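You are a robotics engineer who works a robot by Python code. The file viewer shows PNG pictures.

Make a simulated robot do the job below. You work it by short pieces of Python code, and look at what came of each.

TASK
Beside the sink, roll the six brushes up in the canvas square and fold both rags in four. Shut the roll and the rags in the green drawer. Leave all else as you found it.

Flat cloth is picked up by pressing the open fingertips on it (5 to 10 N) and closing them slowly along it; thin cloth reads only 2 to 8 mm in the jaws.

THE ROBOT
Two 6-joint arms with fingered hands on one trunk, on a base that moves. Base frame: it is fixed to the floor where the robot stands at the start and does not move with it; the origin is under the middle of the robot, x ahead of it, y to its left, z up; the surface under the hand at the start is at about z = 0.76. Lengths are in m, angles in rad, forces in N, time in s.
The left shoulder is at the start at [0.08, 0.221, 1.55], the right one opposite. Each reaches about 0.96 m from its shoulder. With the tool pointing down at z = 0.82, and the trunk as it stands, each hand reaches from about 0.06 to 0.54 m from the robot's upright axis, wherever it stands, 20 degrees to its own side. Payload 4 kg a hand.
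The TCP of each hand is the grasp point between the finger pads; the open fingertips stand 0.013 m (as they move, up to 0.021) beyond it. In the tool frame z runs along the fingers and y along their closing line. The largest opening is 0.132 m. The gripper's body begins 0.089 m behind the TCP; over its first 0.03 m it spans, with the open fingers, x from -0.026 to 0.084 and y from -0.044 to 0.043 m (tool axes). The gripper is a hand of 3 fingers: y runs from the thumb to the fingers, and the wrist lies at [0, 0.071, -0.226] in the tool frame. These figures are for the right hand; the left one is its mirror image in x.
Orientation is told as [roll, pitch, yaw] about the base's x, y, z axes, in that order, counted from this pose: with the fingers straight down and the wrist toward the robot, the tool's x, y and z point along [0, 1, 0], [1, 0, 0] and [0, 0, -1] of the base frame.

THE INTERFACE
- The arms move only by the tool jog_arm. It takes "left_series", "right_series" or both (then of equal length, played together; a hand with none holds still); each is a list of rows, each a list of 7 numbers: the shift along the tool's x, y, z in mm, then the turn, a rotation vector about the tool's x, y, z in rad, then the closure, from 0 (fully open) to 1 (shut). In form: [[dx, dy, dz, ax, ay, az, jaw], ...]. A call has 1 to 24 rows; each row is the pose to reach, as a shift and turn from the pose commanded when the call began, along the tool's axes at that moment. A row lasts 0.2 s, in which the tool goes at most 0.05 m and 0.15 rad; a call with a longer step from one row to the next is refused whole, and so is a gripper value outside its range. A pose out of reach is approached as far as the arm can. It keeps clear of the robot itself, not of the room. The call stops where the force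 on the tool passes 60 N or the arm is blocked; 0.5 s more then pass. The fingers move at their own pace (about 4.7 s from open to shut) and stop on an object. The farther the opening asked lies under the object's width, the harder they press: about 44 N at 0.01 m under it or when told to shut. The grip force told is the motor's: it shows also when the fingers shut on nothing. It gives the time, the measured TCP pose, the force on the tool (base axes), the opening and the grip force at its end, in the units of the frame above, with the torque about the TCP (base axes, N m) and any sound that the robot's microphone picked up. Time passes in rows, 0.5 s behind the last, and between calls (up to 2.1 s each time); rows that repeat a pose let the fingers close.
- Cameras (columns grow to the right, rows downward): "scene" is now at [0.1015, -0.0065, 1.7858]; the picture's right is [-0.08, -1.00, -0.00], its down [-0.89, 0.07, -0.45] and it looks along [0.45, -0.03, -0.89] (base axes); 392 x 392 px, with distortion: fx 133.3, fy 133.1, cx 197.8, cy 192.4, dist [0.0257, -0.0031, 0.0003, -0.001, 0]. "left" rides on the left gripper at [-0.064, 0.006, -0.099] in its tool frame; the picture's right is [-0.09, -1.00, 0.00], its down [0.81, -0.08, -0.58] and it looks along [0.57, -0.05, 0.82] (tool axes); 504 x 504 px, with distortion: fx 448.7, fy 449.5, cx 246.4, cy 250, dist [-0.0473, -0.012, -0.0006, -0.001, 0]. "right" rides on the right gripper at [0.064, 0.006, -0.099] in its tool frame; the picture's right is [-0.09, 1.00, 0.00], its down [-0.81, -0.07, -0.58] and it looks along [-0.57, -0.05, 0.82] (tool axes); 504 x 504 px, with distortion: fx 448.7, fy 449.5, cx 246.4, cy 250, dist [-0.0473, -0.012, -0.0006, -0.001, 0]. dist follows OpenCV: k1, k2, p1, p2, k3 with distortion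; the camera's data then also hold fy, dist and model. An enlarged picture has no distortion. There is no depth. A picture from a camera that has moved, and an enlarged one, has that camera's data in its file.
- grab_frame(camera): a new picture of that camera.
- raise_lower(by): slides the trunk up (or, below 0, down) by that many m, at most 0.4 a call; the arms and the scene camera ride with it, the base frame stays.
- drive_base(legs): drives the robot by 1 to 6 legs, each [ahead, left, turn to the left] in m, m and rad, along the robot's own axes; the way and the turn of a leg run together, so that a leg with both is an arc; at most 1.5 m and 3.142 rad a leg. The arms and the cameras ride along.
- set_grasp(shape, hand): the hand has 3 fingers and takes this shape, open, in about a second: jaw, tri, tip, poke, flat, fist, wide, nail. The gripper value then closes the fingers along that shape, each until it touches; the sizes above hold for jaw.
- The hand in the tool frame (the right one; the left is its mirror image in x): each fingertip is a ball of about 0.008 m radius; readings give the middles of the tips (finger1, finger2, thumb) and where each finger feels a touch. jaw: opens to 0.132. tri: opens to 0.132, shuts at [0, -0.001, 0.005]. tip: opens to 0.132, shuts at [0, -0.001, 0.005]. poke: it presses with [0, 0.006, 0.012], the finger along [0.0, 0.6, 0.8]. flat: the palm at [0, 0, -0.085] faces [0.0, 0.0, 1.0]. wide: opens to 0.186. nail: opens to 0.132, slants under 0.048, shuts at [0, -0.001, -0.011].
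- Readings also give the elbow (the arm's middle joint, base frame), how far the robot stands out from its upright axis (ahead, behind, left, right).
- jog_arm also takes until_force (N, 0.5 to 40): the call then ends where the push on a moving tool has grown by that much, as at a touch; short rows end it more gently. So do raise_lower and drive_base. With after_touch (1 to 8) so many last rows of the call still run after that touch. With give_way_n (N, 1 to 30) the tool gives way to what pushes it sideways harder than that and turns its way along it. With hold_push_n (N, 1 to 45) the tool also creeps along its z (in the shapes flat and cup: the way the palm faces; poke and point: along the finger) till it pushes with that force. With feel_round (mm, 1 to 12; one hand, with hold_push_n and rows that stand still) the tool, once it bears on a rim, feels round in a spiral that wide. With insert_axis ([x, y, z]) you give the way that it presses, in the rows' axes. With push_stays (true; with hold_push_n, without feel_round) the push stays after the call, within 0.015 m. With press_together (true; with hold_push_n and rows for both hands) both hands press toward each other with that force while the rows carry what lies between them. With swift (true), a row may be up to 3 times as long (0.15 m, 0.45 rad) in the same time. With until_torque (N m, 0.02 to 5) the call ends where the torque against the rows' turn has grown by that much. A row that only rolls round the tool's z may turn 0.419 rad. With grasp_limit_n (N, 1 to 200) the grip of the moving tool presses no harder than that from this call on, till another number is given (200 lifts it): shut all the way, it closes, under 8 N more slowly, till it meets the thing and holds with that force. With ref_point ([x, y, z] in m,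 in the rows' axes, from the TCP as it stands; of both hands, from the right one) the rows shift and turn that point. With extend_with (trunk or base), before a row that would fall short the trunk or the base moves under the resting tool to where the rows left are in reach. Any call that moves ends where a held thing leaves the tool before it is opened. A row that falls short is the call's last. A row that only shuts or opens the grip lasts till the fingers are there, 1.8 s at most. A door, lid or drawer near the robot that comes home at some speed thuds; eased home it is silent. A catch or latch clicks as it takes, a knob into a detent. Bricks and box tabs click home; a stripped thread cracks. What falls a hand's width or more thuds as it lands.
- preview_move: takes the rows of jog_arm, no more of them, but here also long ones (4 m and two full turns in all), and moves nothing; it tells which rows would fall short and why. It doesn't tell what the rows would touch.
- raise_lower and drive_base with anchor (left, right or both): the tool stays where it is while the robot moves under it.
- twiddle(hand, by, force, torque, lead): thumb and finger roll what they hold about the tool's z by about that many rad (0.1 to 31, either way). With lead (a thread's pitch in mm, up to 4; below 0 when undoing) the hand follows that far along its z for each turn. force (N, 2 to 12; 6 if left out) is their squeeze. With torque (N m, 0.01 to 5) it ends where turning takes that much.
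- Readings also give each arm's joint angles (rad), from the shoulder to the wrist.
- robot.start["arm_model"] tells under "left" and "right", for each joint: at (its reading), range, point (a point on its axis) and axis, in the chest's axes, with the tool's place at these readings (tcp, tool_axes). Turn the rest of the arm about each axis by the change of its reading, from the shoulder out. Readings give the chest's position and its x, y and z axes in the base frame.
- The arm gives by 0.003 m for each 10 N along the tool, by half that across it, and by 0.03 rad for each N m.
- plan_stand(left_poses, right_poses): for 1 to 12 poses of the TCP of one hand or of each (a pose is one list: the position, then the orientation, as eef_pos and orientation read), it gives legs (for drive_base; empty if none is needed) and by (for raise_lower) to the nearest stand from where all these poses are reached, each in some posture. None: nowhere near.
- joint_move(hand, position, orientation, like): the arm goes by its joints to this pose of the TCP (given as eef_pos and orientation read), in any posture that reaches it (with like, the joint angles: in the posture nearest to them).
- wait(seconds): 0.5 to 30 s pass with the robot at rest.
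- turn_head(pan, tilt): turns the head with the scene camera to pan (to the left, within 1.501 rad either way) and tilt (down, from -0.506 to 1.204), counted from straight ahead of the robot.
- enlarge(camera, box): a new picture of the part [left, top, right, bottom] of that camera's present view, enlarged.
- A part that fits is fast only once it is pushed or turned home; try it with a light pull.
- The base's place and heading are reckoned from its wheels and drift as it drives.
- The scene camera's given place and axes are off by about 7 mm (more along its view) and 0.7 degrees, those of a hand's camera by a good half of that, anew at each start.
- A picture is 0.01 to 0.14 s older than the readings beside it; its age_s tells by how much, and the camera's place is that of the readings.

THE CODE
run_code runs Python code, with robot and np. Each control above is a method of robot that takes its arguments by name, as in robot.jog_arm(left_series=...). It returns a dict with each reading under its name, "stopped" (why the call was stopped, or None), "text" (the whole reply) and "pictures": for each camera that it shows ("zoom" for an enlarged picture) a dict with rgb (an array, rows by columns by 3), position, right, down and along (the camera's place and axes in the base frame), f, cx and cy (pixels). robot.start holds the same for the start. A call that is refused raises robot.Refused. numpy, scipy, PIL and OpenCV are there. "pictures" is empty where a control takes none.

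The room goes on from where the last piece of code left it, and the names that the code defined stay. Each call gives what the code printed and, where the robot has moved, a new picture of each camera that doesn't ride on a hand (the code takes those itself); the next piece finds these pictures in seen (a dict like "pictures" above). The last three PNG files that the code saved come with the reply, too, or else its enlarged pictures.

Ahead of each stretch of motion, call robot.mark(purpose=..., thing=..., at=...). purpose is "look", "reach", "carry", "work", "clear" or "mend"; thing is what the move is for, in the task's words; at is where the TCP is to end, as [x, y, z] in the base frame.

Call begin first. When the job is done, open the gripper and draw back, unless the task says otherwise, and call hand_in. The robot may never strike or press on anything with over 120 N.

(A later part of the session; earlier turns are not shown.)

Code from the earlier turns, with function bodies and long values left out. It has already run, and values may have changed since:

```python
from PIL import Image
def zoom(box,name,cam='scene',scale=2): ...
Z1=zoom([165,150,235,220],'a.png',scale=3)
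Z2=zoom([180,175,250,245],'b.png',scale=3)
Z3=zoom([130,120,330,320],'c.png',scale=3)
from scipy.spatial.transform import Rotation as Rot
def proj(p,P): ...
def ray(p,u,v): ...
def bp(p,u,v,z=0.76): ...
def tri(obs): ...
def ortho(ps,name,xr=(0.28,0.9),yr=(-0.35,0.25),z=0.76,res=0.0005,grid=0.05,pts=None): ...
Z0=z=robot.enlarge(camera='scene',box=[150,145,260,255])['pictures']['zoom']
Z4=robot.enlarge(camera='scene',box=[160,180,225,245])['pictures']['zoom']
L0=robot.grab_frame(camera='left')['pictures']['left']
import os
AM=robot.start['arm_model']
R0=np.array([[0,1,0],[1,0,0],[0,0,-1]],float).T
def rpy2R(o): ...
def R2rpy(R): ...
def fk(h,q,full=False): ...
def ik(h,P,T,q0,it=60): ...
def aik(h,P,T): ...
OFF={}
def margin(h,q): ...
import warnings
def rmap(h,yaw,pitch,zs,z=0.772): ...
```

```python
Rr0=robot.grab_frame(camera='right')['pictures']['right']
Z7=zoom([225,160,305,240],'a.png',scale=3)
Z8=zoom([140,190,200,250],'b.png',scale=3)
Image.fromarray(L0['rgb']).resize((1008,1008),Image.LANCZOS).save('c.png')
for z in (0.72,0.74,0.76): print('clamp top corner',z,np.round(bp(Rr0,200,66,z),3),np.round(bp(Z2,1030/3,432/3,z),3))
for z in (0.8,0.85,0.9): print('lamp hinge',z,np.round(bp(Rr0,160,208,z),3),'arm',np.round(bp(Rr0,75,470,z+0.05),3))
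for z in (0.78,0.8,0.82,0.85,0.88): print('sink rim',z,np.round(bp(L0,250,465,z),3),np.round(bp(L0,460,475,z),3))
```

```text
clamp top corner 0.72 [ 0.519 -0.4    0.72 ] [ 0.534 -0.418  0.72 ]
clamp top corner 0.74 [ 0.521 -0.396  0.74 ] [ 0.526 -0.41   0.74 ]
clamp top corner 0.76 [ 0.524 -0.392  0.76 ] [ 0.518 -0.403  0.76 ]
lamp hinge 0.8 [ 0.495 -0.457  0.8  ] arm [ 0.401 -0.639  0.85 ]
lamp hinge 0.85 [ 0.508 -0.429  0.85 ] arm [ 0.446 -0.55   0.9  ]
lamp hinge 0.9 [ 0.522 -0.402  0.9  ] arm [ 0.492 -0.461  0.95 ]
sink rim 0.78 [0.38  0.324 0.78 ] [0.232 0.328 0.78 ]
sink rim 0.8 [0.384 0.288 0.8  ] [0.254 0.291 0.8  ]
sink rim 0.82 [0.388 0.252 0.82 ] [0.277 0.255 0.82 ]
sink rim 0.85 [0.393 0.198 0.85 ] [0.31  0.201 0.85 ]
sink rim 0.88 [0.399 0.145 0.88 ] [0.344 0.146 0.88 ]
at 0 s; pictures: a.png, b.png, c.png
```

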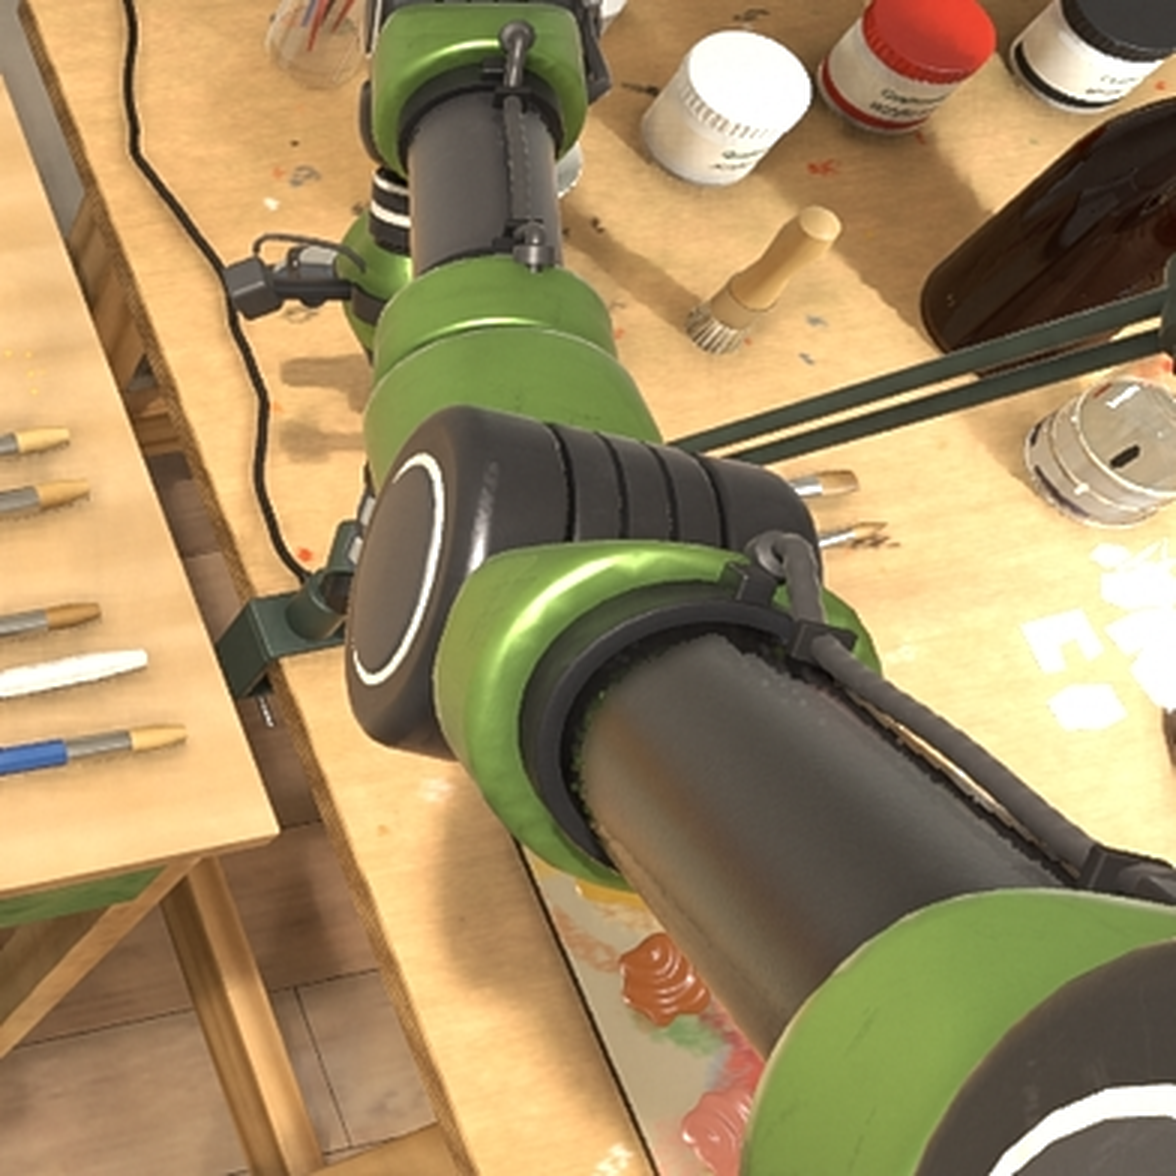

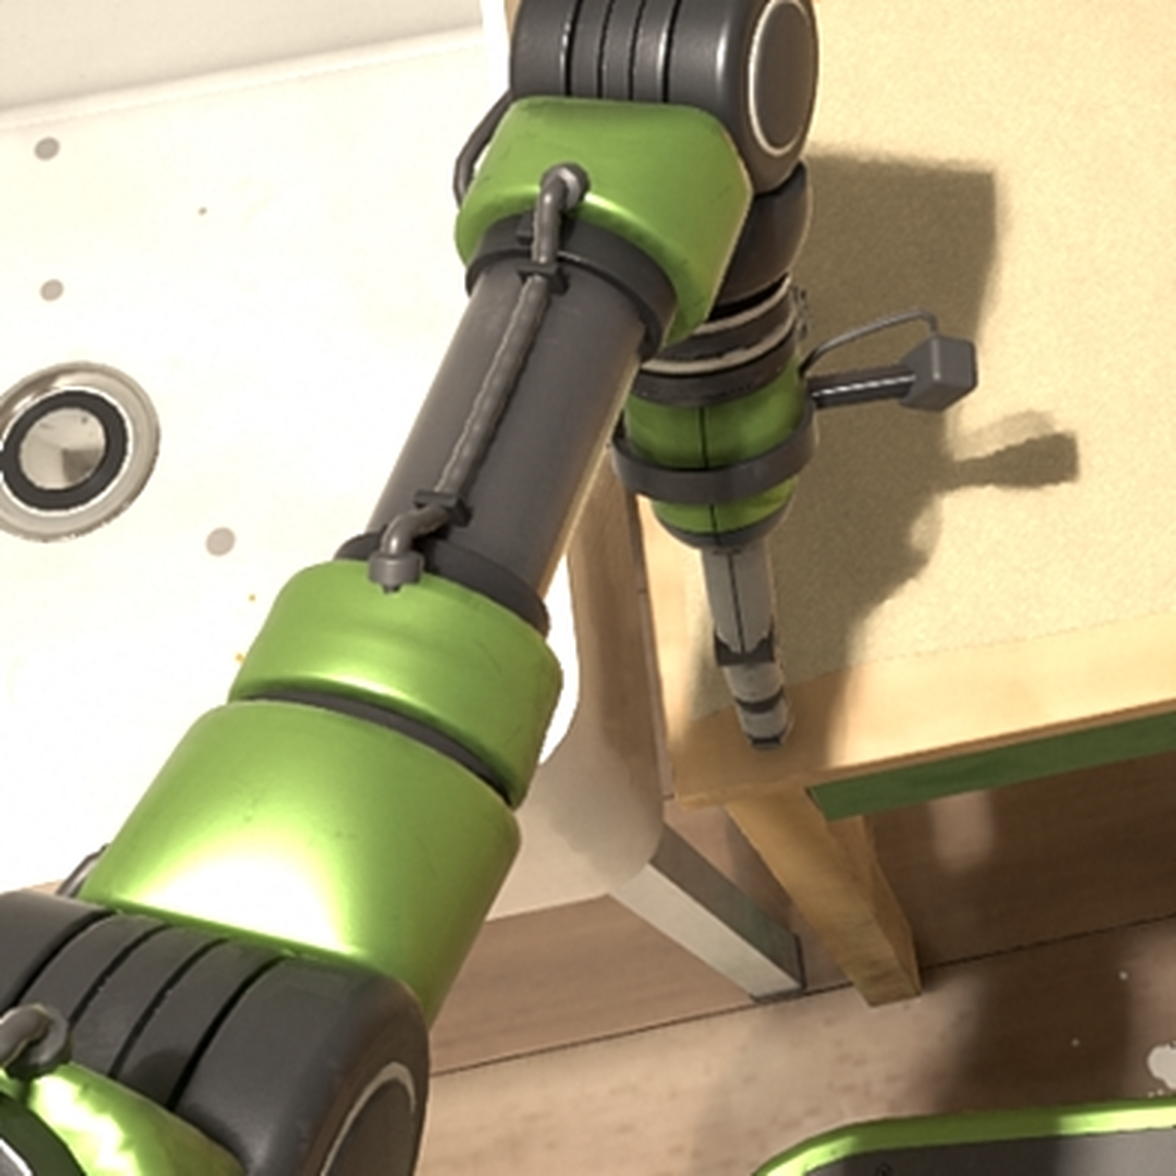

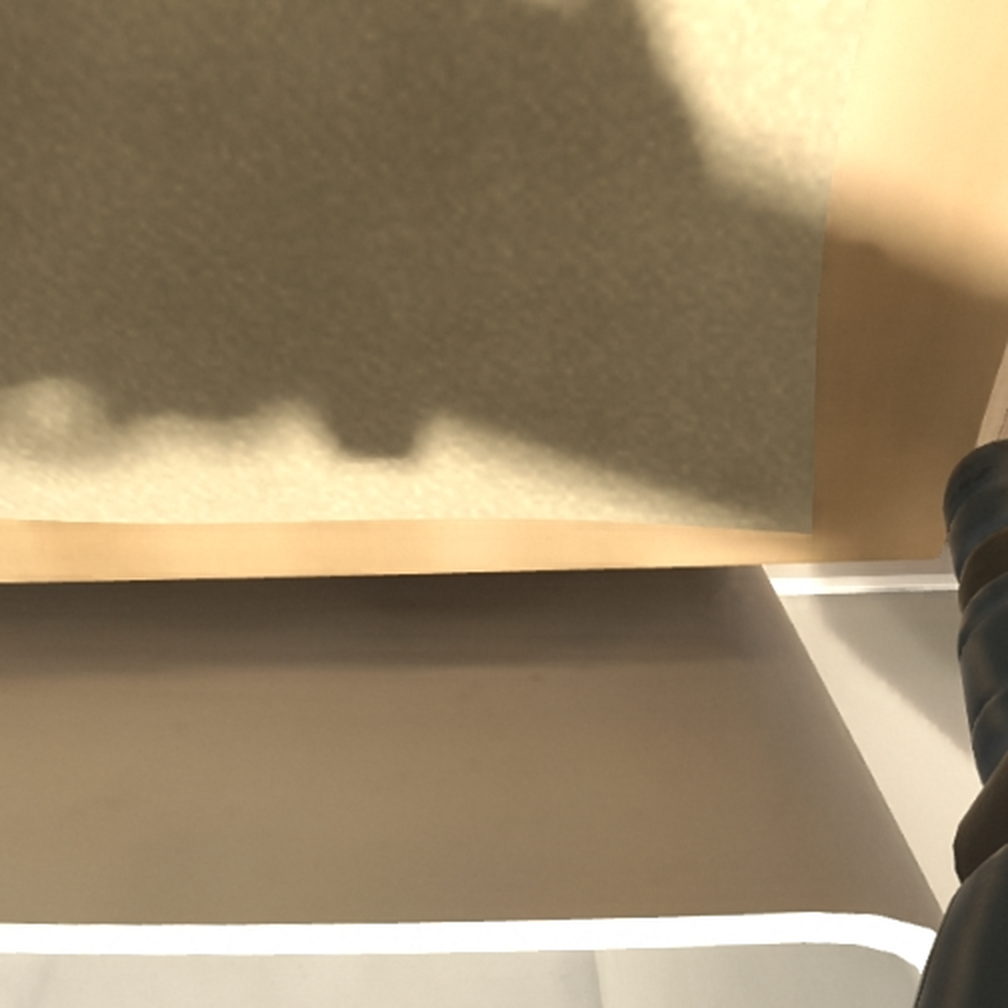

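```python
from scipy.interpolate import PchipInterpolator
from scipy.spatial.transform import Slerp
S={}; S.update({k:v for k,v in robot.start.items() if k not in('pictures','arm_model')})
CMD={}; JAW={'left':0.0,'right':0.0}
def meas(h): return np.array(S[h+'_eef_pos'],float), rpy2R(S[h+'_orientation'])
for h in AM: CMD[h]=meas(h)
TF={'o':np.array([0.327,-0.099,0.0]),'a':np.radians(7.1)}
def Rz(a): return Rot.from_euler('z',a).as_matrix()
def W(p): return TF['o']+Rz(TF['a'])@np.array(p,float)
def U(p): return (np.array(p,float)-TF['o'])@Rz(TF['a'])
def O(yaw,fwd=0,left=0):
    """tool axes: yaw (deg, bench frame); fingers lean forward / to the left by deg"""
    return Rz(TF['a'])@Rot.from_rotvec(np.radians([left,-fwd,0])).as_matrix()@rpy2R([0,0,np.radians(yaw)])
def upd(r):
    for k,v in r.items():
        if k not in('pictures',): S[k]=v
    return r
def show(hs=('left','right')):
    if isinstance(hs,str): hs=[hs]
    for h in hs:
        p,R=meas(h)
        print(h,'uvz',np.round(U(p),4),'rpy',np.round(np.degrees(R2rpy(Rz(-TF['a'])@R)),1),'F',S.get(h+'_ft_force'),'w',S.get(h+'_width'),'g',S.get(h+'_gripper_force'),'q',S.get(h+'_joint angles'))
    print('t',S['time'],'stopped',S.get('stopped'),'chest',S.get('chest position'))
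def cl(w): return float(np.clip(1-w/0.132,0,1))
def dense(start,j0,wps,smooth=True,n=60):
    P=[start[0]];Rs=[start[1]];J=[j0]
    for w in wps:
        P.append(P[-1] if w[0] is None else np.array(w[0],float)); Rs.append(Rs[-1] if len(w)<2 or w[1] is None else w[1]); J.append(J[-1] if len(w)<3 or w[2] is None else w[2])
    return np.array(P),Rot.from_matrix(np.array(Rs)),np.array(J)
def plan(wp,v=0.035,w=0.12,smooth=True,ease=True,jv=0.042,nmin=1):
    """wp: {hand:[(pos world,R,closure),...]} equal lengths -> {hand:[(p,R,j)]}"""
    D={h:dense(CMD[h],JAW[h],wp[h]) for h in wp}
    seg=np.max([np.maximum(np.maximum(np.linalg.norm(np.diff(P,axis=0),axis=1)/v,(Rs[1:]*Rs[:-1].inv()).magnitude()/w),np.abs(np.diff(J))/jv) for P,Rs,J in D.values()],axis=0)+1e-3
    k=np.r_[0,np.cumsum(seg)]; s=np.linspace(0,k[-1],600)
    F={}
    for h,(P,Rs,J) in D.items():
        fp=PchipInterpolator(k,P) if smooth and len(k)>2 else (lambda t,P=P:np.stack([np.interp(t,k,P[:,i]) for i in range(3)],-1))
        F[h]=(fp,Slerp(k,Rs),J)
    c=np.max([np.maximum(np.maximum(np.linalg.norm(np.diff(fp(s),axis=0),axis=1)/v,(fr(s[1:])*fr(s[:-1]).inv()).magnitude()/w),np.abs(np.diff(np.interp(s,k,J)))/jv) for fp,fr,J in F.values()],axis=0)+1e-9
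    C=np.r_[0,np.cumsum(c)]
    N=max(nmin,int(np.ceil(C[-1]-1e-3+(1.0 if ease and C[-1]>1.5 else 0))))
    st=np.ones(N)
    if ease and N>2: st[0]=st[-1]=0.5
    t=np.clip(np.interp(np.cumsum(st)/st.sum()*C[-1],C,s),0,k[-1])
    return {h:list(zip(fp(t),fr(t).as_matrix(),np.interp(t,k,J))) for h,(fp,fr,J) in F.items()}
def rows(h,poses,base=None):
    p0,R0_=CMD[h] if base is None else base
    return [[*(R0_.T@(p-p0)*1000).round(2).tolist(),*Rot.from_matrix(R0_.T@R).as_rotvec().round(4).tolist(),float(np.clip(j,0,1))] for p,R,j in poses]
def chest(): return np.array(S['chest position'],float),np.array(S['chest axes'],float).T
def check(pl,ch=None,q0=None,verbose=True):
    cp,cR=chest() if ch is None else ch; res={}
    for h,poses in pl.items():
        q=np.array(S[h+'_joint angles'] if q0 is None else q0[h],float); out=[]
        for p,R,j in poses:
            qn,e=ik(h,cR.T@(p-cp),cR.T@R,q); pts=fk(h,qn,True)[2]@cR.T+cp
            out.append((qn,e,np.abs(qn-q).max(),pts[3],pts[5],p)); q=qn
        res[h]=out
        if verbose: print(h,len(poses),'rows; maxerr %.4f'%max(o[1] for o in out),'bad',[i for i,o in enumerate(out) if o[1]>0.002],'maxdq %.2f'%max(o[2] for o in out),'minmargin %.2f'%min(margin(h,o[0]) for o in out),'qend',np.round(q,2),'elbow zmin %.2f'%min(o[3][2] for o in out))
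    if len(res)==2 and verbose: print('min wrist dist %.3f'%min(np.linalg.norm(a[4]-b[4]) for a,b in zip(res['left'],res['right'])))
    return res
def preview(pl):
    n=len(next(iter(pl.values()))); idx=np.unique(np.linspace(0,n-1,min(n,24)).round().astype(int))
    r=robot.preview_move(**{h+'_series':rows(h,[pl[h][i] for i in idx]) for h in pl}); print(r['text'][:900]); return r
LOG=[]
def run(pl,quiet=False,**kw):
    n=len(next(iter(pl.values()))); nc=int(np.ceil(n/24)); cuts=np.linspace(0,n,nc+1).round().astype(int)
    for a,b in zip(cuts[:-1],cuts[1:]):
        r=upd(robot.jog_arm(**{h+'_series':rows(h,pl[h][a:b]) for h in pl},**kw)); LOG.append(r['text'])
        off=False
        for h in pl:
            p,R,j=pl[h][b-1]; JAW[h]=float(j); mp,mR=meas(h)
            dp=np.linalg.norm(mp-p); da=Rot.from_matrix(mR@R.T).magnitude()
            if r['stopped'] or dp>0.006 or da>0.04 or any(k in kw for k in('hold_push_n','give_way_n')):
                f=np.array(S[h+'_ft_force']); CMD[h]=(mp-mR[:,2]*(f@mR[:,2])*0.0003*(1 if np.linalg.norm(f)>2.5 else 0),R if da<0.04 else mR)
                if not any(k in kw for k in('hold_push_n','give_way_n','until_force')): print('!! off',h,round(dp,4),round(da,3)); off=True
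            else: CMD[h]=(p.copy(),R.copy())
        ex=[l for l in r['text'].split('\n') if not any(l.startswith(x) for x in('time','left_','right_','trunk','robot x','stands','chest','head'))]
        if ex: print(' | '.join(ex))
        if r['stopped'] or off: break
    if not quiet: show(list(pl))
    return r
def sync():
    for h in AM: CMD[h]=meas(h)
def mark(purpose,thing,at): robot.mark(purpose=purpose,thing=thing,at=[round(float(x),3) for x in at])
for h in AM: print(h,U(meas(h)[0]))
print('robot',U([0,0,0]))
# after the drive the robot axis is to stand at v=0.07; the arms ride along, so plan in the present robot frame
def Orob(yaw,fwd=0,left=0): return Rot.from_rotvec(np.radians([left,-fwd,0])).as_matrix()@rpy2R([0,0,np.radians(yaw)])
wp={'left':[([0.40,0.10,0.89],Orob(-25,12),0.1),([0.38,0.09,1.0],Orob(-95,8),0.4),([0.36,0.02,1.10],Orob(-178,0),cl(0.04))],
    'right':[([0.52,-0.33,0.99],Orob(0,14),0.1),([0.37,-0.31,1.11],Orob(15,35),0.4),([0.20,-0.42,1.20],Orob(60,15,-15),cl(0.04))]}
pl=plan(wp,v=0.04,w=0.14); res=check(pl); preview(pl);
```

```text
left [0.10048396 0.19104498 0.8395    ]
right [ 0.18357745 -0.32629248  0.9213    ]
robot [-0.312256    0.13865854  0.        ]
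left 24 rows; maxerr 0.0502 bad [0, 1, 2, 3, 4, 5, 6, 7, 8, 9, 10, 11, 12] maxdq 0.14 minmargin 0.00 qend [-0.77 -0.15  0.    2.28 -0.48 -1.61 -2.49] elbow zmin 1.17
right 24 rows; maxerr 0.1372 bad [0, 1, 2, 3, 4, 5, 6, 7, 8, 9, 10, 11, 12, 13, 14, 15, 16, 17, 18, 19, 20, 21, 22, 23] maxdq 0.27 minmargin 0.00 qend [ 0.69 -0.58  0.    2.57 -0.73 -1.71 -1.92] elbow zmin 1.17
min wrist dist 0.316
left hand would fall short: row 2, 3, 4, 5, 6, 7, 8, 9, 10, 11, 12, 13, 14, 15, 16, 17, 18, 19, 20, 21, 22, 23, 24 (row 2: joint 5 at its end (1 is at the shoulder); short by 0.016 m and 0.14 rad; another posture of the arm reaches the last pose; with extend_with the robot looks for a place from which the rows are in reach)
right hand would fall short: row 1, 2, 3, 4, 5, 6, 7, 8, 9, 10, 11, 12, 13, 14, 15, 16, 17, 18, 19, 20, 21, 22, 23, 24 (row 1: joint 5 at its end (1 is at the shoulder); short by 0.016 m and 0.035 rad; no clear posture reaches the last pose from here; it does with the base 0.0 m ahead and 0.2 to the left; with extend_with the robot looks for a place from which the rows are in reach)
left fingertips at the last pose, as now bent (base frame): [[0.284, 0.03, 1.095], [0.285, 0.006, 1.095], [0.434, 0.023, 1.097]]
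right fingertips at the last pose, as now bent (base frame)
at 0 s; pictures: scene
```

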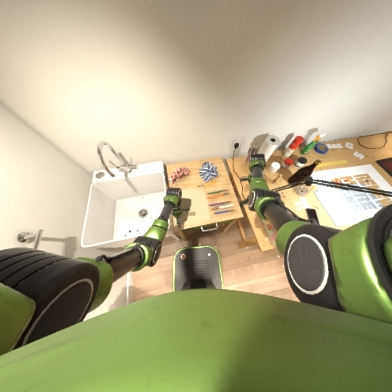

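```python
def jplan(qs,jaws,v=0.04,w=0.135,ch=None):
    """qs {hand:[q1,...]} joint waypoints after the present one"""
    cp,cR=chest() if ch is None else ch; s=np.linspace(0,1,400); F={}
    for h in qs:
        Q=np.array([S[h+'_joint angles']]+[np.array(q) for q in qs[h]],float); k=np.linspace(0,1,len(Q))
        fq=PchipInterpolator(k,Q) if len(Q)>2 else (lambda t,Q=Q:Q[0]+np.outer(t,Q[1]-Q[0]))
        PR=[fk(h,q) for q in fq(s)]
        P=np.array([cR@a+cp for a,b in PR]); Rs=Rot.from_matrix(np.array([cR@b for a,b in PR]))
        P=P+np.outer(1-s,CMD[h][0]-P[0]); F[h]=(P,Rs)
    c=np.max([np.maximum(np.linalg.norm(np.diff(P,axis=0),axis=1)/v,(Rs[1:]*Rs[:-1].inv()).magnitude()/w) for P,Rs in F.values()],axis=0)+1e-9
    C=np.r_[0,np.cumsum(c)]; N=int(np.ceil(C[-1]+1)); st=np.ones(N); st[0]=st[-1]=0.5
    t=np.clip(np.interp(np.cumsum(st)/st.sum()*C[-1],C,s),0,1)
    return {h:list(zip(np.stack([np.interp(t,s,P[:,i]) for i in range(3)],-1),Slerp(s,Rs)(t).as_matrix(),JAW[h]+(jaws[h]-JAW[h])*np.arange(1,N+1)/N)) for h,(P,Rs) in F.items()}
def solve(h,p,R,ch=None,br='N'):
    cp,cR=chest() if ch is None else ch
    so=[q for q in aik(h,cR.T@(np.array(p)-cp),cR.T@R) if q[5]<0]
    return so[0] if so else None
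qR=solve('right',[0.43,-0.13,1.12],Orob(180)); qL=solve('left',[0.36,0.37,1.20],Orob(-125))
print(np.round(qR,2),np.round(qL,2))
qR0=np.array(S['right_joint angles']); qL0=np.array(S['left_joint angles'])
mR=(qR0+qR)/2; mR[0]=-0.05; mR[6]=qR0[6]*0.6+qR[6]*0.4
mL=(qL0+qL)/2; mL[0]=-0.1
pl=jplan({'right':[mR,qR],'left':[mL,qL]},{'right':cl(0.065),'left':cl(0.045)})
res=check(pl); preview(pl)
for i in range(0,len(pl['left']),2): print(np.round(pl['left'][i][0],3),np.round(pl['right'][i][0],3))
```

```text
[-0.31 -0.11  0.    2.32 -0.2  -1.53 -2.89] [ 0.36 -0.04  0.    2.55 -0.39 -1.87 -2.78]
right 27 rows; maxerr 0.0000 bad [] maxdq 0.12 minmargin 0.02 qend [-0.31 -0.11  0.    2.32 -0.2  -1.53 -2.89] elbow zmin 1.17
left 27 rows; maxerr 0.0000 bad [] maxdq 0.14 minmargin 0.01 qend [ 0.36 -0.04  0.    2.55 -0.39 -1.87 -2.78] elbow zmin 1.17
min wrist dist 0.387
every row is in reach
left fingertips at the last pose, as now bent (base frame): [[0.307, 0.317, 1.195], [0.326, 0.303, 1.195], [0.402, 0.432, 1.196]]
right fingertips at the last pose, as now bent (base frame): [[0.354, -0.141, 1.116], [0.354, -0.117, 1.116], [0.503, -0.129, 1.117]]
[0.411 0.099 0.845] [ 0.556 -0.391  0.922]
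[0.439 0.085 0.871] [ 0.578 -0.349  0.927]
[0.463 0.077 0.904] [ 0.593 -0.304  0.936]
[0.479 0.077 0.94 ] [ 0.598 -0.257  0.949]
[0.488 0.085 0.976] [ 0.594 -0.215  0.965]
[0.49  0.099 1.009] [ 0.582 -0.178  0.983]
[0.487 0.12  1.04 ] [ 0.565 -0.148  1.001]
[0.48  0.147 1.068] [ 0.542 -0.126  1.018]
[0.469 0.181 1.093] [ 0.518 -0.112  1.035]
[0.455 0.218 1.116] [ 0.494 -0.105  1.051]
[0.436 0.259 1.138] [ 0.472 -0.105  1.068]
[0.413 0.3   1.16 ] [ 0.453 -0.11   1.085]
[0.385 0.341 1.182] [ 0.439 -0.121  1.104]
[0.36 0.37 1.2 ] [ 0.43 -0.13  1.12]
at 0 s; pictures: scene
```

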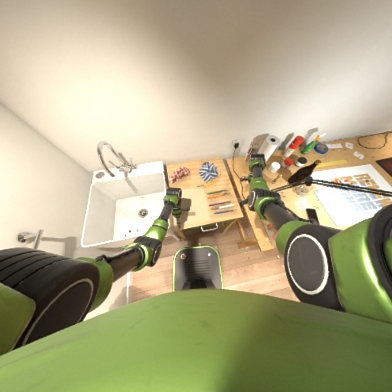

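```python
qL=solve('left',[0.41,0.36,1.18],Orob(-130)); mL=(qL0+qL)/2; mL[0]=-0.05
pl=jplan({'right':[mR,qR],'left':[mL,qL]},{'right':cl(0.065),'left':cl(0.045)})
check(pl)
mark('reach','brushes',W([0.118,-0.13,0.89]))
run(pl)
r=upd(robot.drive_base(legs=[[0.0085,-0.139,np.radians(7.1)-0.002]])); print(r['text']); sync()
```

```text
right 26 rows; maxerr 0.0000 bad [] maxdq 0.12 minmargin 0.02 qend [-0.31 -0.11  0.    2.32 -0.2  -1.53 -2.89] elbow zmin 1.17
left 26 rows; maxerr 0.0000 bad [] maxdq 0.14 minmargin 0.01 qend [ 0.29  0.01  0.    2.41 -0.37 -1.79 -2.76] elbow zmin 1.18
min wrist dist 0.401
left joints allow a turn about the tool's z of: [1.571, -0.175] | right joints allow a turn about the tool's z of: [0.349, -1.396]
left joints allow a turn about the tool's z of: [0.175, -0.524] | right joints allow a turn about the tool's z of: [1.047, 0.0]
right uvz [ 0.0973 -0.0422  1.1214] rpy [ 0.000e+00 -1.000e-01  1.729e+02] F [0.0, 0.4, -0.4] w 0.0646 g 0.0 q [-0.319, -0.115, 0.0, 2.328, -0.202, -1.543, -2.887]
left uvz [0.1377 0.4465 1.1804] rpy [ 0.000e+00 -1.000e-01 -1.372e+02] F [-0.5, -0.3, -0.1] w 0.0442 g 0.0 q [0.298, 0.005, 0.0, 2.416, -0.363, -1.791, -2.765]
t 7.1 stopped None chest [0.0022, 0.0005, 1.5499]
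time: 9.2
left_eef_pos: [0.3802, 0.2693, 1.1805]
left_orientation: [0.002, -0.004, -2.152]
left_ft_force: [-0.4, -0.3, -0.4]
left_wrist_torque: [0.06, -0.09, -0.01]
left_width: 0.0448
left_gripper_force: 0.0
left_shape: jaw
left_fingertips: [[-0.0112, 0.0305, 0.0048], [0.0122, 0.0309, 0.0045], [-0.0001, -0.0302, 0.0048]]
left_joint angles: [0.295, 0.005, 0.0, 2.416, -0.365, -1.794, -2.763]
left_elbow: [0.107, 0.107, 1.175]
right_eef_pos: [0.4582, -0.2143, 1.1215]
right_orientation: [0.0, -0.004, -3.023]
right_ft_force: [-0.3, -0.2, -0.2]
right_wrist_torque: [0.05, -0.06, 0.0]
right_width: 0.0646
right_gripper_force: 0.1
right_shape: jaw
right_fingertips: [[0.0123, 0.0403, 0.0058], [-0.0117, 0.0403, 0.0049], [-0.0004, -0.0406, 0.004]]
right_joint angles: [-0.319, -0.113, 0.0, 2.328, -0.201, -1.543, -2.885]
right_elbow: [0.119, -0.35, 1.173]
trunk travel left (down, up): [-0.802, 0.038]
robot x, y, heading: [0.0159, -0.1354, 0.116]
stands out: [0.5, 0.29, 0.42, 0.31]
chest position: [0.0193, -0.1362, 1.5499]
chest axes: [[0.9929, 0.1189, -0.0014], [-0.1189, 0.9929, -0.0013], [0.0013, 0.0015, 1.0]]
head pan, tilt: [-0.077, 1.096]
at 9 s; pictures: scene
```

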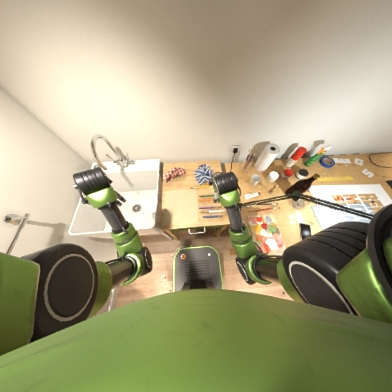

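```python
def grab(c,name=None,scale=2):
    p=robot.grab_frame(camera=c)['pictures'][c]
    if name: Image.fromarray(p['rgb']).resize((p['rgb'].shape[1]*scale,p['rgb'].shape[0]*scale),Image.LANCZOS).save(name)
    return p
Ra=grab('right','a.png'); La=grab('left','b.png')
Za=zoom([160,158,236,234],'c.png',scale=3)
```

```text
at 9 s; pictures: a.png, b.png, c.png
```

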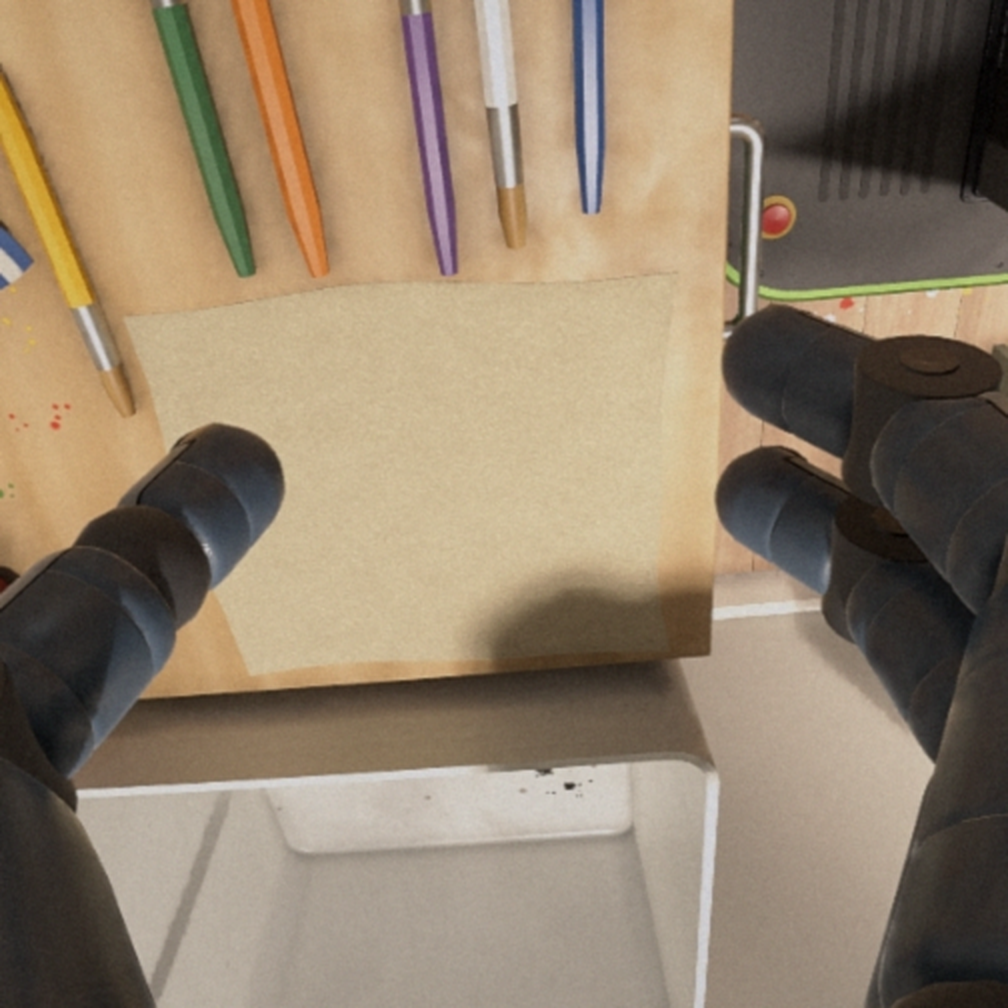

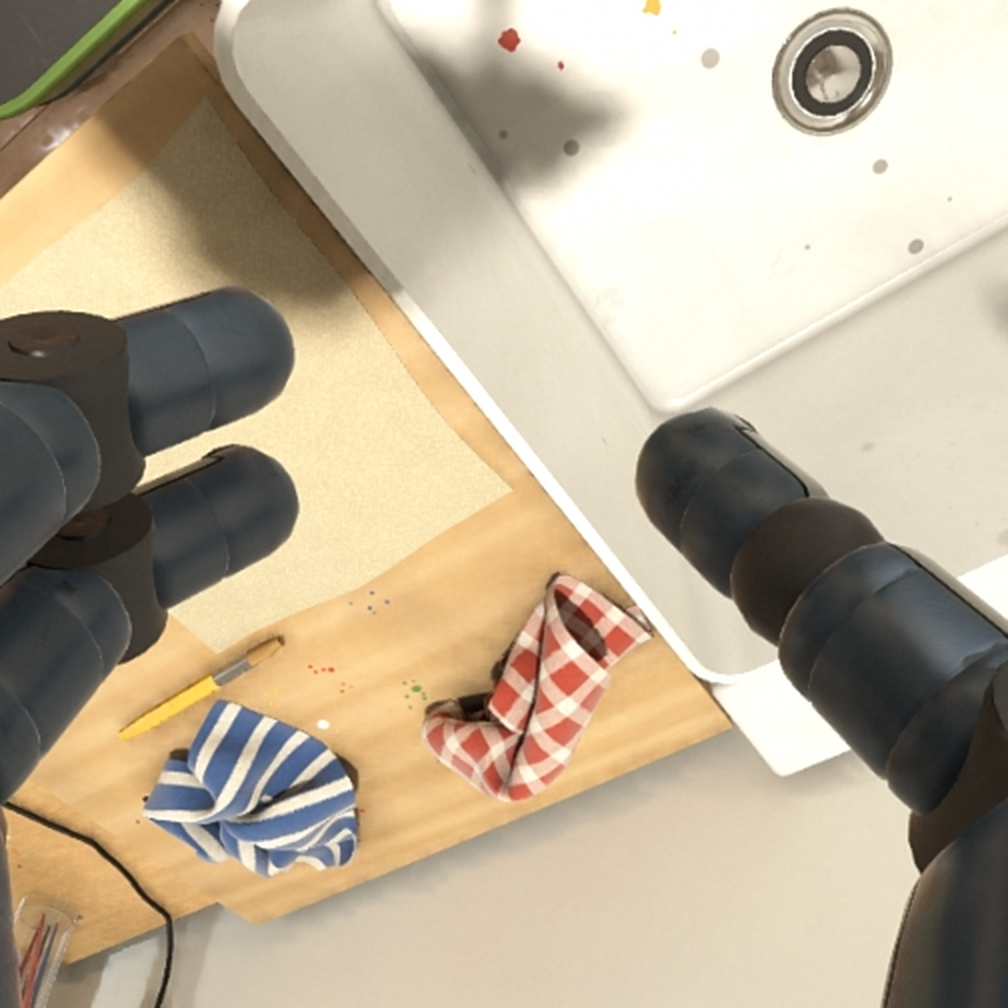

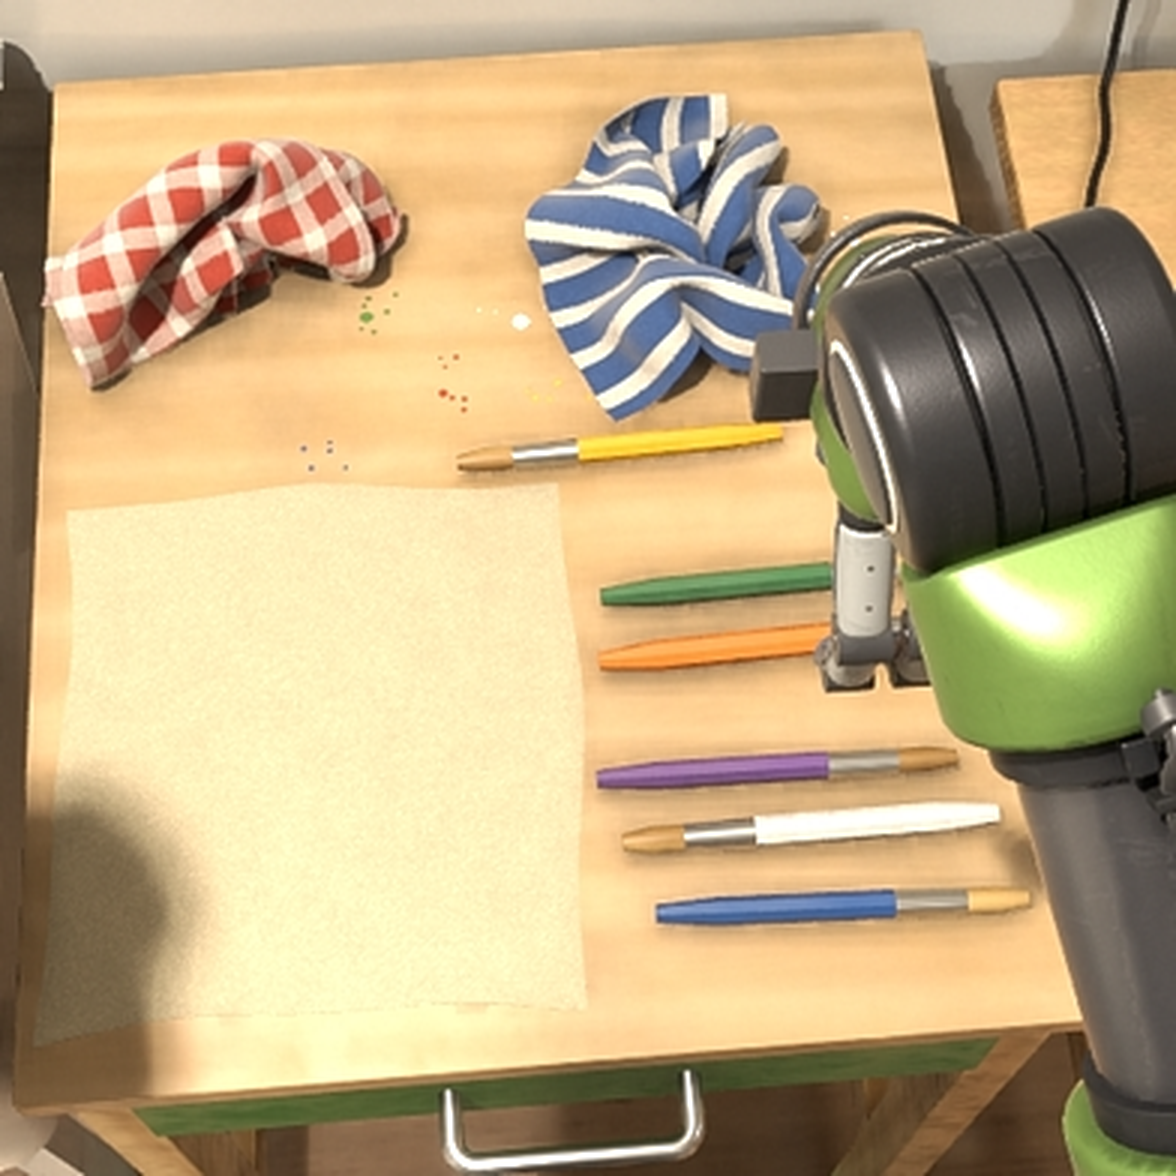

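```python
pts={'cNL':[(Ra,665/2,653/2),(La,207/2,97/2),(Za,35/3,1047/3)],'cFL':[(Ra,249/2,675/2),(La,513/2,490/2),(Za,67/3,511/3)],'cFR':[(Ra,126/2,317/2),(La,217/2,654/2),(Za,557/3,483/3)],'red':[(Ra,55/2,422/2),(La,331/2,670/2),(Za,443/3,393/3)],'tNL':[(Ra,710/2,655/2),(La,190/2,33/2),(Za,14/3,1107/3)]}
for k,o in pts.items():
    X,e=tri(o[:2]); print(k,np.round(U(X),4),e,'scene',np.round(U(bp(*o[2],X[2])),4))
r=upd(robot.raise_lower(by=-0.23)); sync(); show()
Rb=grab('right','a.png'); Lb=grab('left','b.png')
Zb=zoom([145,150,250,255],'c.png',scale=3)
```

```text
cNL [0.0375 0.227  0.8055] [array([ 0.6, -0.1]), array([0.6, 0.7])] scene [0.0348 0.2349 0.8055]
cFL [0.3135 0.2192 0.8078] [array([-2.8,  1.3]), array([-1.7, -2.6])] scene [0.3203 0.2286 0.8078]
cFR [ 0.3068 -0.0358  0.8143] [array([-3.2,  1.1]), array([-1.3, -1.8])] scene [ 0.3127 -0.0338  0.8143]
red [0.3674 0.0198 0.8109] [array([-3.9,  1.6]), array([-1.5, -2.5])] scene [0.3757 0.0243 0.8109]
tNL [0.009  0.2387 0.7991] [array([-1. ,  0.1]), array([-1.2, -1. ])] scene [0.009  0.2452 0.7991]
left uvz [0.0978 0.3581 0.9514] rpy [ 1.000e-01 -1.000e-01 -1.304e+02] F [-0.6, -0.2, 0.2] w 0.0448 g 0.1 q [0.297, 0.007, 0.0, 2.417, -0.365, -1.796, -2.765]
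right uvz [ 0.1154 -0.1319  0.8924] rpy [-1.000e-01 -2.000e-01  1.797e+02] F [-0.1, -0.2, 0.1] w 0.0646 g 0.1 q [-0.318, -0.113, 0.0, 2.33, -0.201, -1.546, -2.887]
t 12.7 stopped None chest [0.019, -0.1376, 1.3198]
at 13 s; pictures: scene, a.png, b.png, c.png
```

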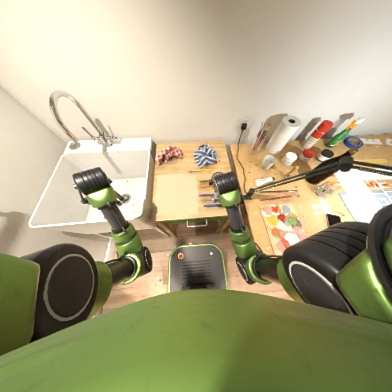

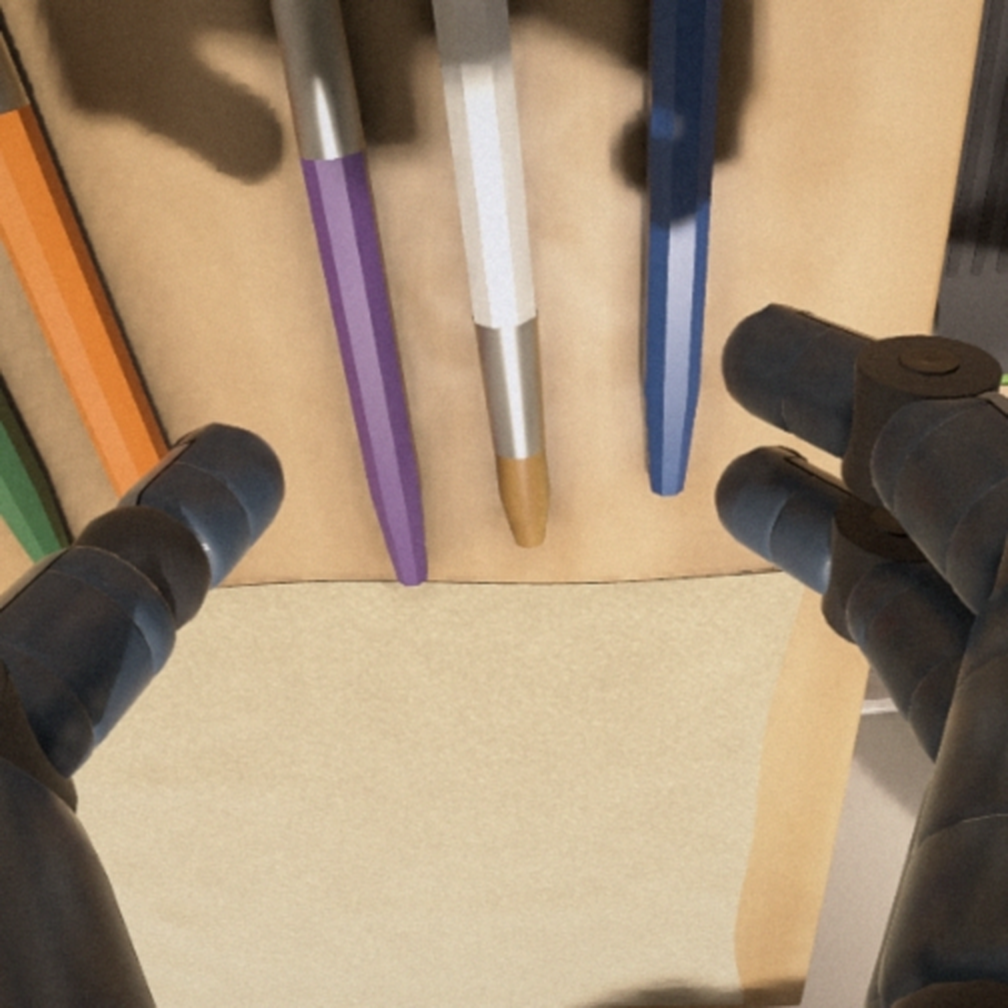

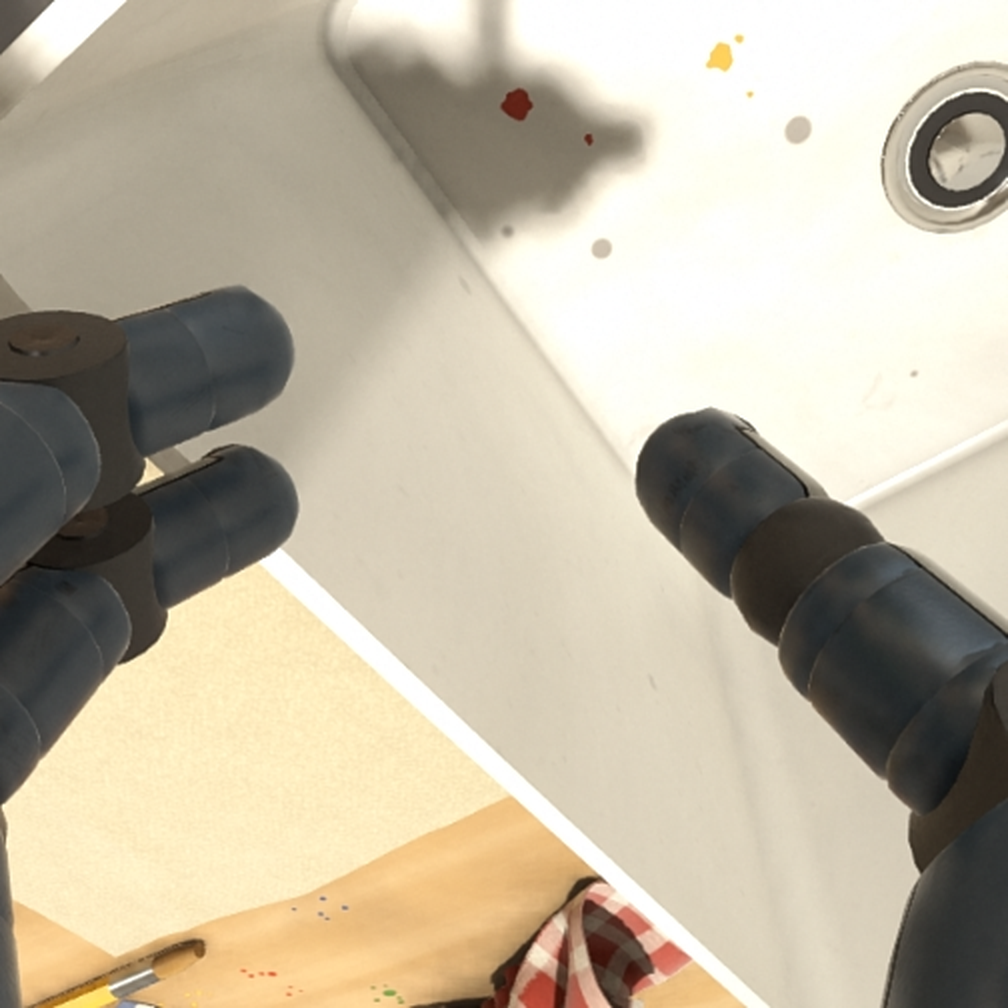

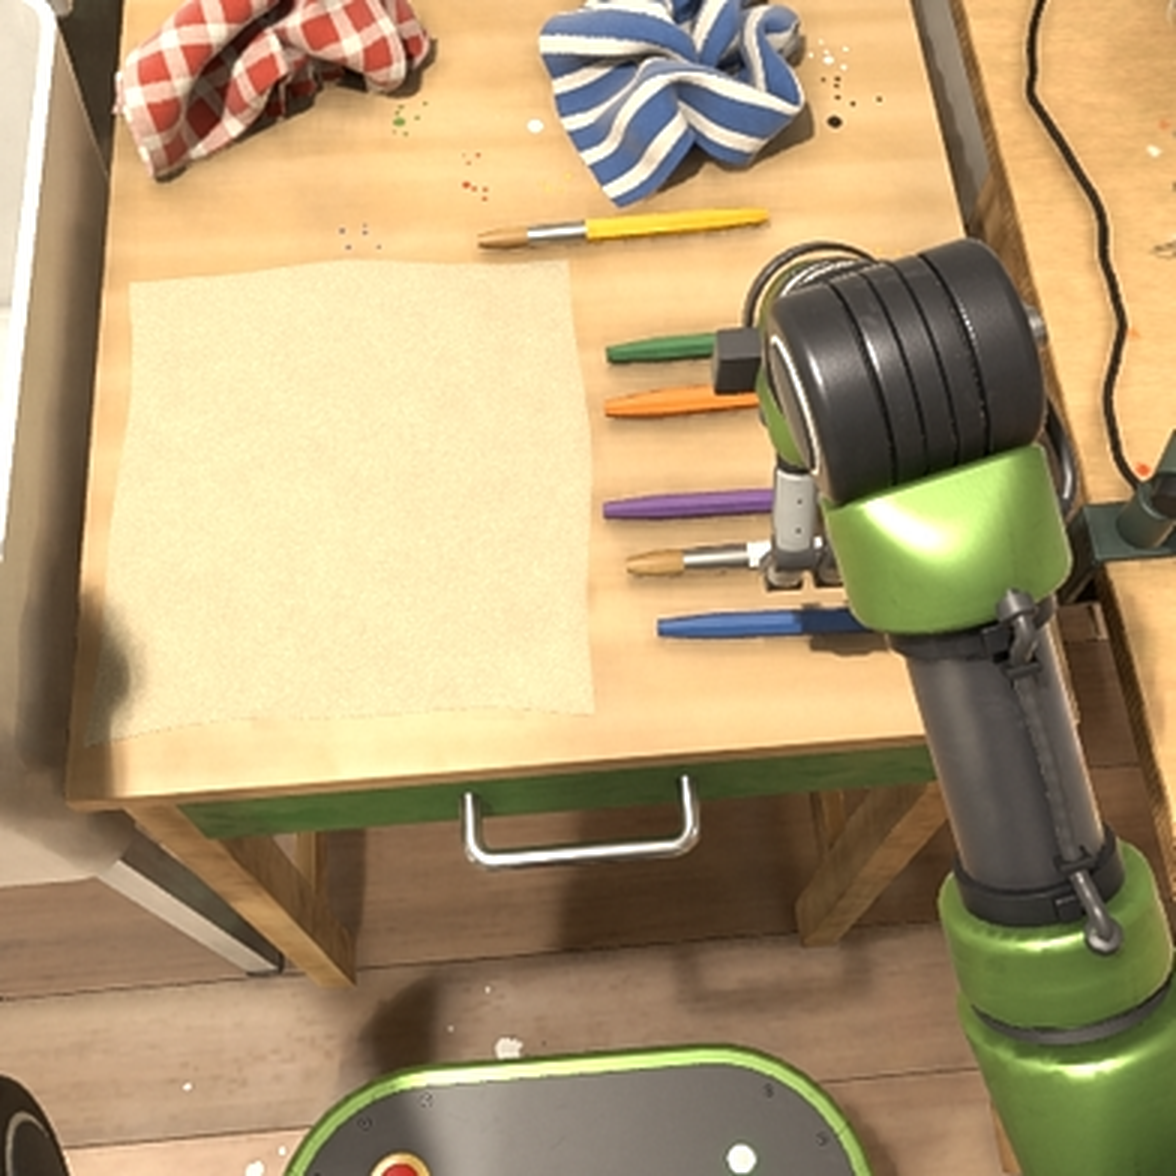

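```python
from scipy.optimize import least_squares
for p in (Za,Zb,Z0,Z1,Z2,Z3): p['cam']='scene'
for p in (Ra,Rb,Rr0): p['cam']='right'
for p in (La,Lb,L0): p['cam']='left'
COR={c:np.zeros(6) for c in('scene','left','right')}
def corr(p,c=None):
    c=COR[p['cam']] if c is None else c
    B=np.c_[p['right'],p['down'],p['along']]; q=dict(p)
    B2=B@Rot.from_rotvec(c[3:]).as_matrix()
    q['position']=p['position']+B@c[:3]; q['right'],q['down'],q['along']=B2.T
    return q
def ob(p,u,v,s): return (p,(u+0.5)/s-0.5,(v+0.5)/s-0.5)
OBS={
'cNL':(0.001,[ob(Ra,665,653,2),ob(La,207,97,2),ob(Za,35,1047,3),ob(Zb,86,746,3)]),
'cFL':(0.001,[ob(Ra,249,675,2),ob(La,513,490,2),ob(Za,67,511,3),ob(Zb,129,283,3)]),
'cFR':(0.001,[ob(Ra,126,317,2),ob(La,217,654,2),ob(Lb,118,957,2),ob(Za,557,483,3),ob(Zb,569,260,3)]),
'cNR':(0.001,[ob(Ra,678,271,2),ob(Za,587,1010,3),ob(Zb,595,714,3)]),
'red':(0,[ob(Ra,55,422,2),ob(La,331,670,2),ob(Lb,272,974,2),ob(Za,443,393,3),ob(Zb,466,185,3)]),
'green':(0,[ob(La,416,688,2),ob(Lb,390,993,2),ob(Za,367,317,3),ob(Zb,399,121,3)]),
'white':(0,[ob(La,323,724,2),ob(Za,520,321,3),ob(Zb,535,126,3)]),
'tNL':(0,[ob(Ra,710,655,2),ob(La,190,33,2),ob(Za,14,1104,3),ob(Zb,66,799,3)]),
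'pur':(0.007,[ob(Ra,449,272,2),ob(Rb,412,580,2),ob(Za,598,779,3),ob(Zb,604,511,3)]),
'wht':(0.007,[ob(Ra,515,245,2),ob(Rb,528,542,2),ob(Za,624,841,3),ob(Zb,628,566,3)]),
'blu':(0.007,[ob(Ra,591,211,2),ob(Rb,666,490,2),ob(Za,657,914,3),ob(Zb,658,629,3)]),
}
def bundle(zt=None,verbose=True):
    names=list(OBS); cams=['scene','left','right']
    x0=np.r_[np.zeros(18),0.79,np.concatenate([bp(*OBS[n][1][0],0.79)[:2] for n in names])]
    def f(x):
        r=[]
        for i,c in enumerate(cams):
            k=1 if c=='scene' else 0.6
            r+=list(x[6*i:6*i+3]/(0.006*k))+list(x[6*i+3:6*i+6]/(0.010*k))
        for j,n in enumerate(names):
            P=np.r_[x[19+2*j:21+2*j],x[18]+OBS[n][0]]
            for p,u,v in OBS[n][1]:
                i=cams.index(p['cam']); r+=list((proj(corr(p,x[6*i:6*i+6]),P)-[u,v])/0.7)
        if zt is not None: r.append((x[18]-zt)/0.0005)
        return np.array(r)
    s=least_squares(f,x0,loss='soft_l1'); x=s.x
    for i,c in enumerate(cams): COR[c]=x[6*i:6*i+6]
    P={n:np.r_[x[19+2*j:21+2*j],x[18]+OBS[n][0]] for j,n in enumerate(names)}
    if verbose:
        print('z',x[18],'+-',np.sqrt(np.linalg.inv(s.jac.T@s.jac)[18,18]),'rms',np.sqrt(np.mean(f(x)[18:]**2))*0.7)
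        for c in cams: print(c,np.round(COR[c][:3]*1000,1),np.round(np.degrees(COR[c][3:]),2))
        for n in names: print(n,np.round(U(P[n]),4))
    return x[18],P
ZT,PT=bundle()
```

```text
z 0.8023856242533614 +- 0.004365461981703853 rms 0.5301363740692315
scene [-4.7 -8.  14. ] [-0.54  0.29 -0.14]
left [-0.7 -1.7  2.7] [ 0.25  0.64 -0.22]
right [ 2.5  1.6 -9.9] [-0.04 -0.54  0.09]
cNL [0.038  0.2315 0.8034]
cFL [0.3192 0.2251 0.8034]
cFR [ 0.3159 -0.0342  0.8034]
cNR [ 0.0341 -0.028   0.8034]
red [0.3765 0.0228 0.8024]
green [0.4287 0.0629 0.8024]
white [ 0.4194 -0.0217  0.8024]
tNL [0.011  0.2411 0.8024]
pur [ 0.1462 -0.0418  0.8094]
wht [ 0.113  -0.0517  0.8094]
blu [ 0.076  -0.0646  0.8094]
at 13 s; pictures: none, as the robot has not moved
```

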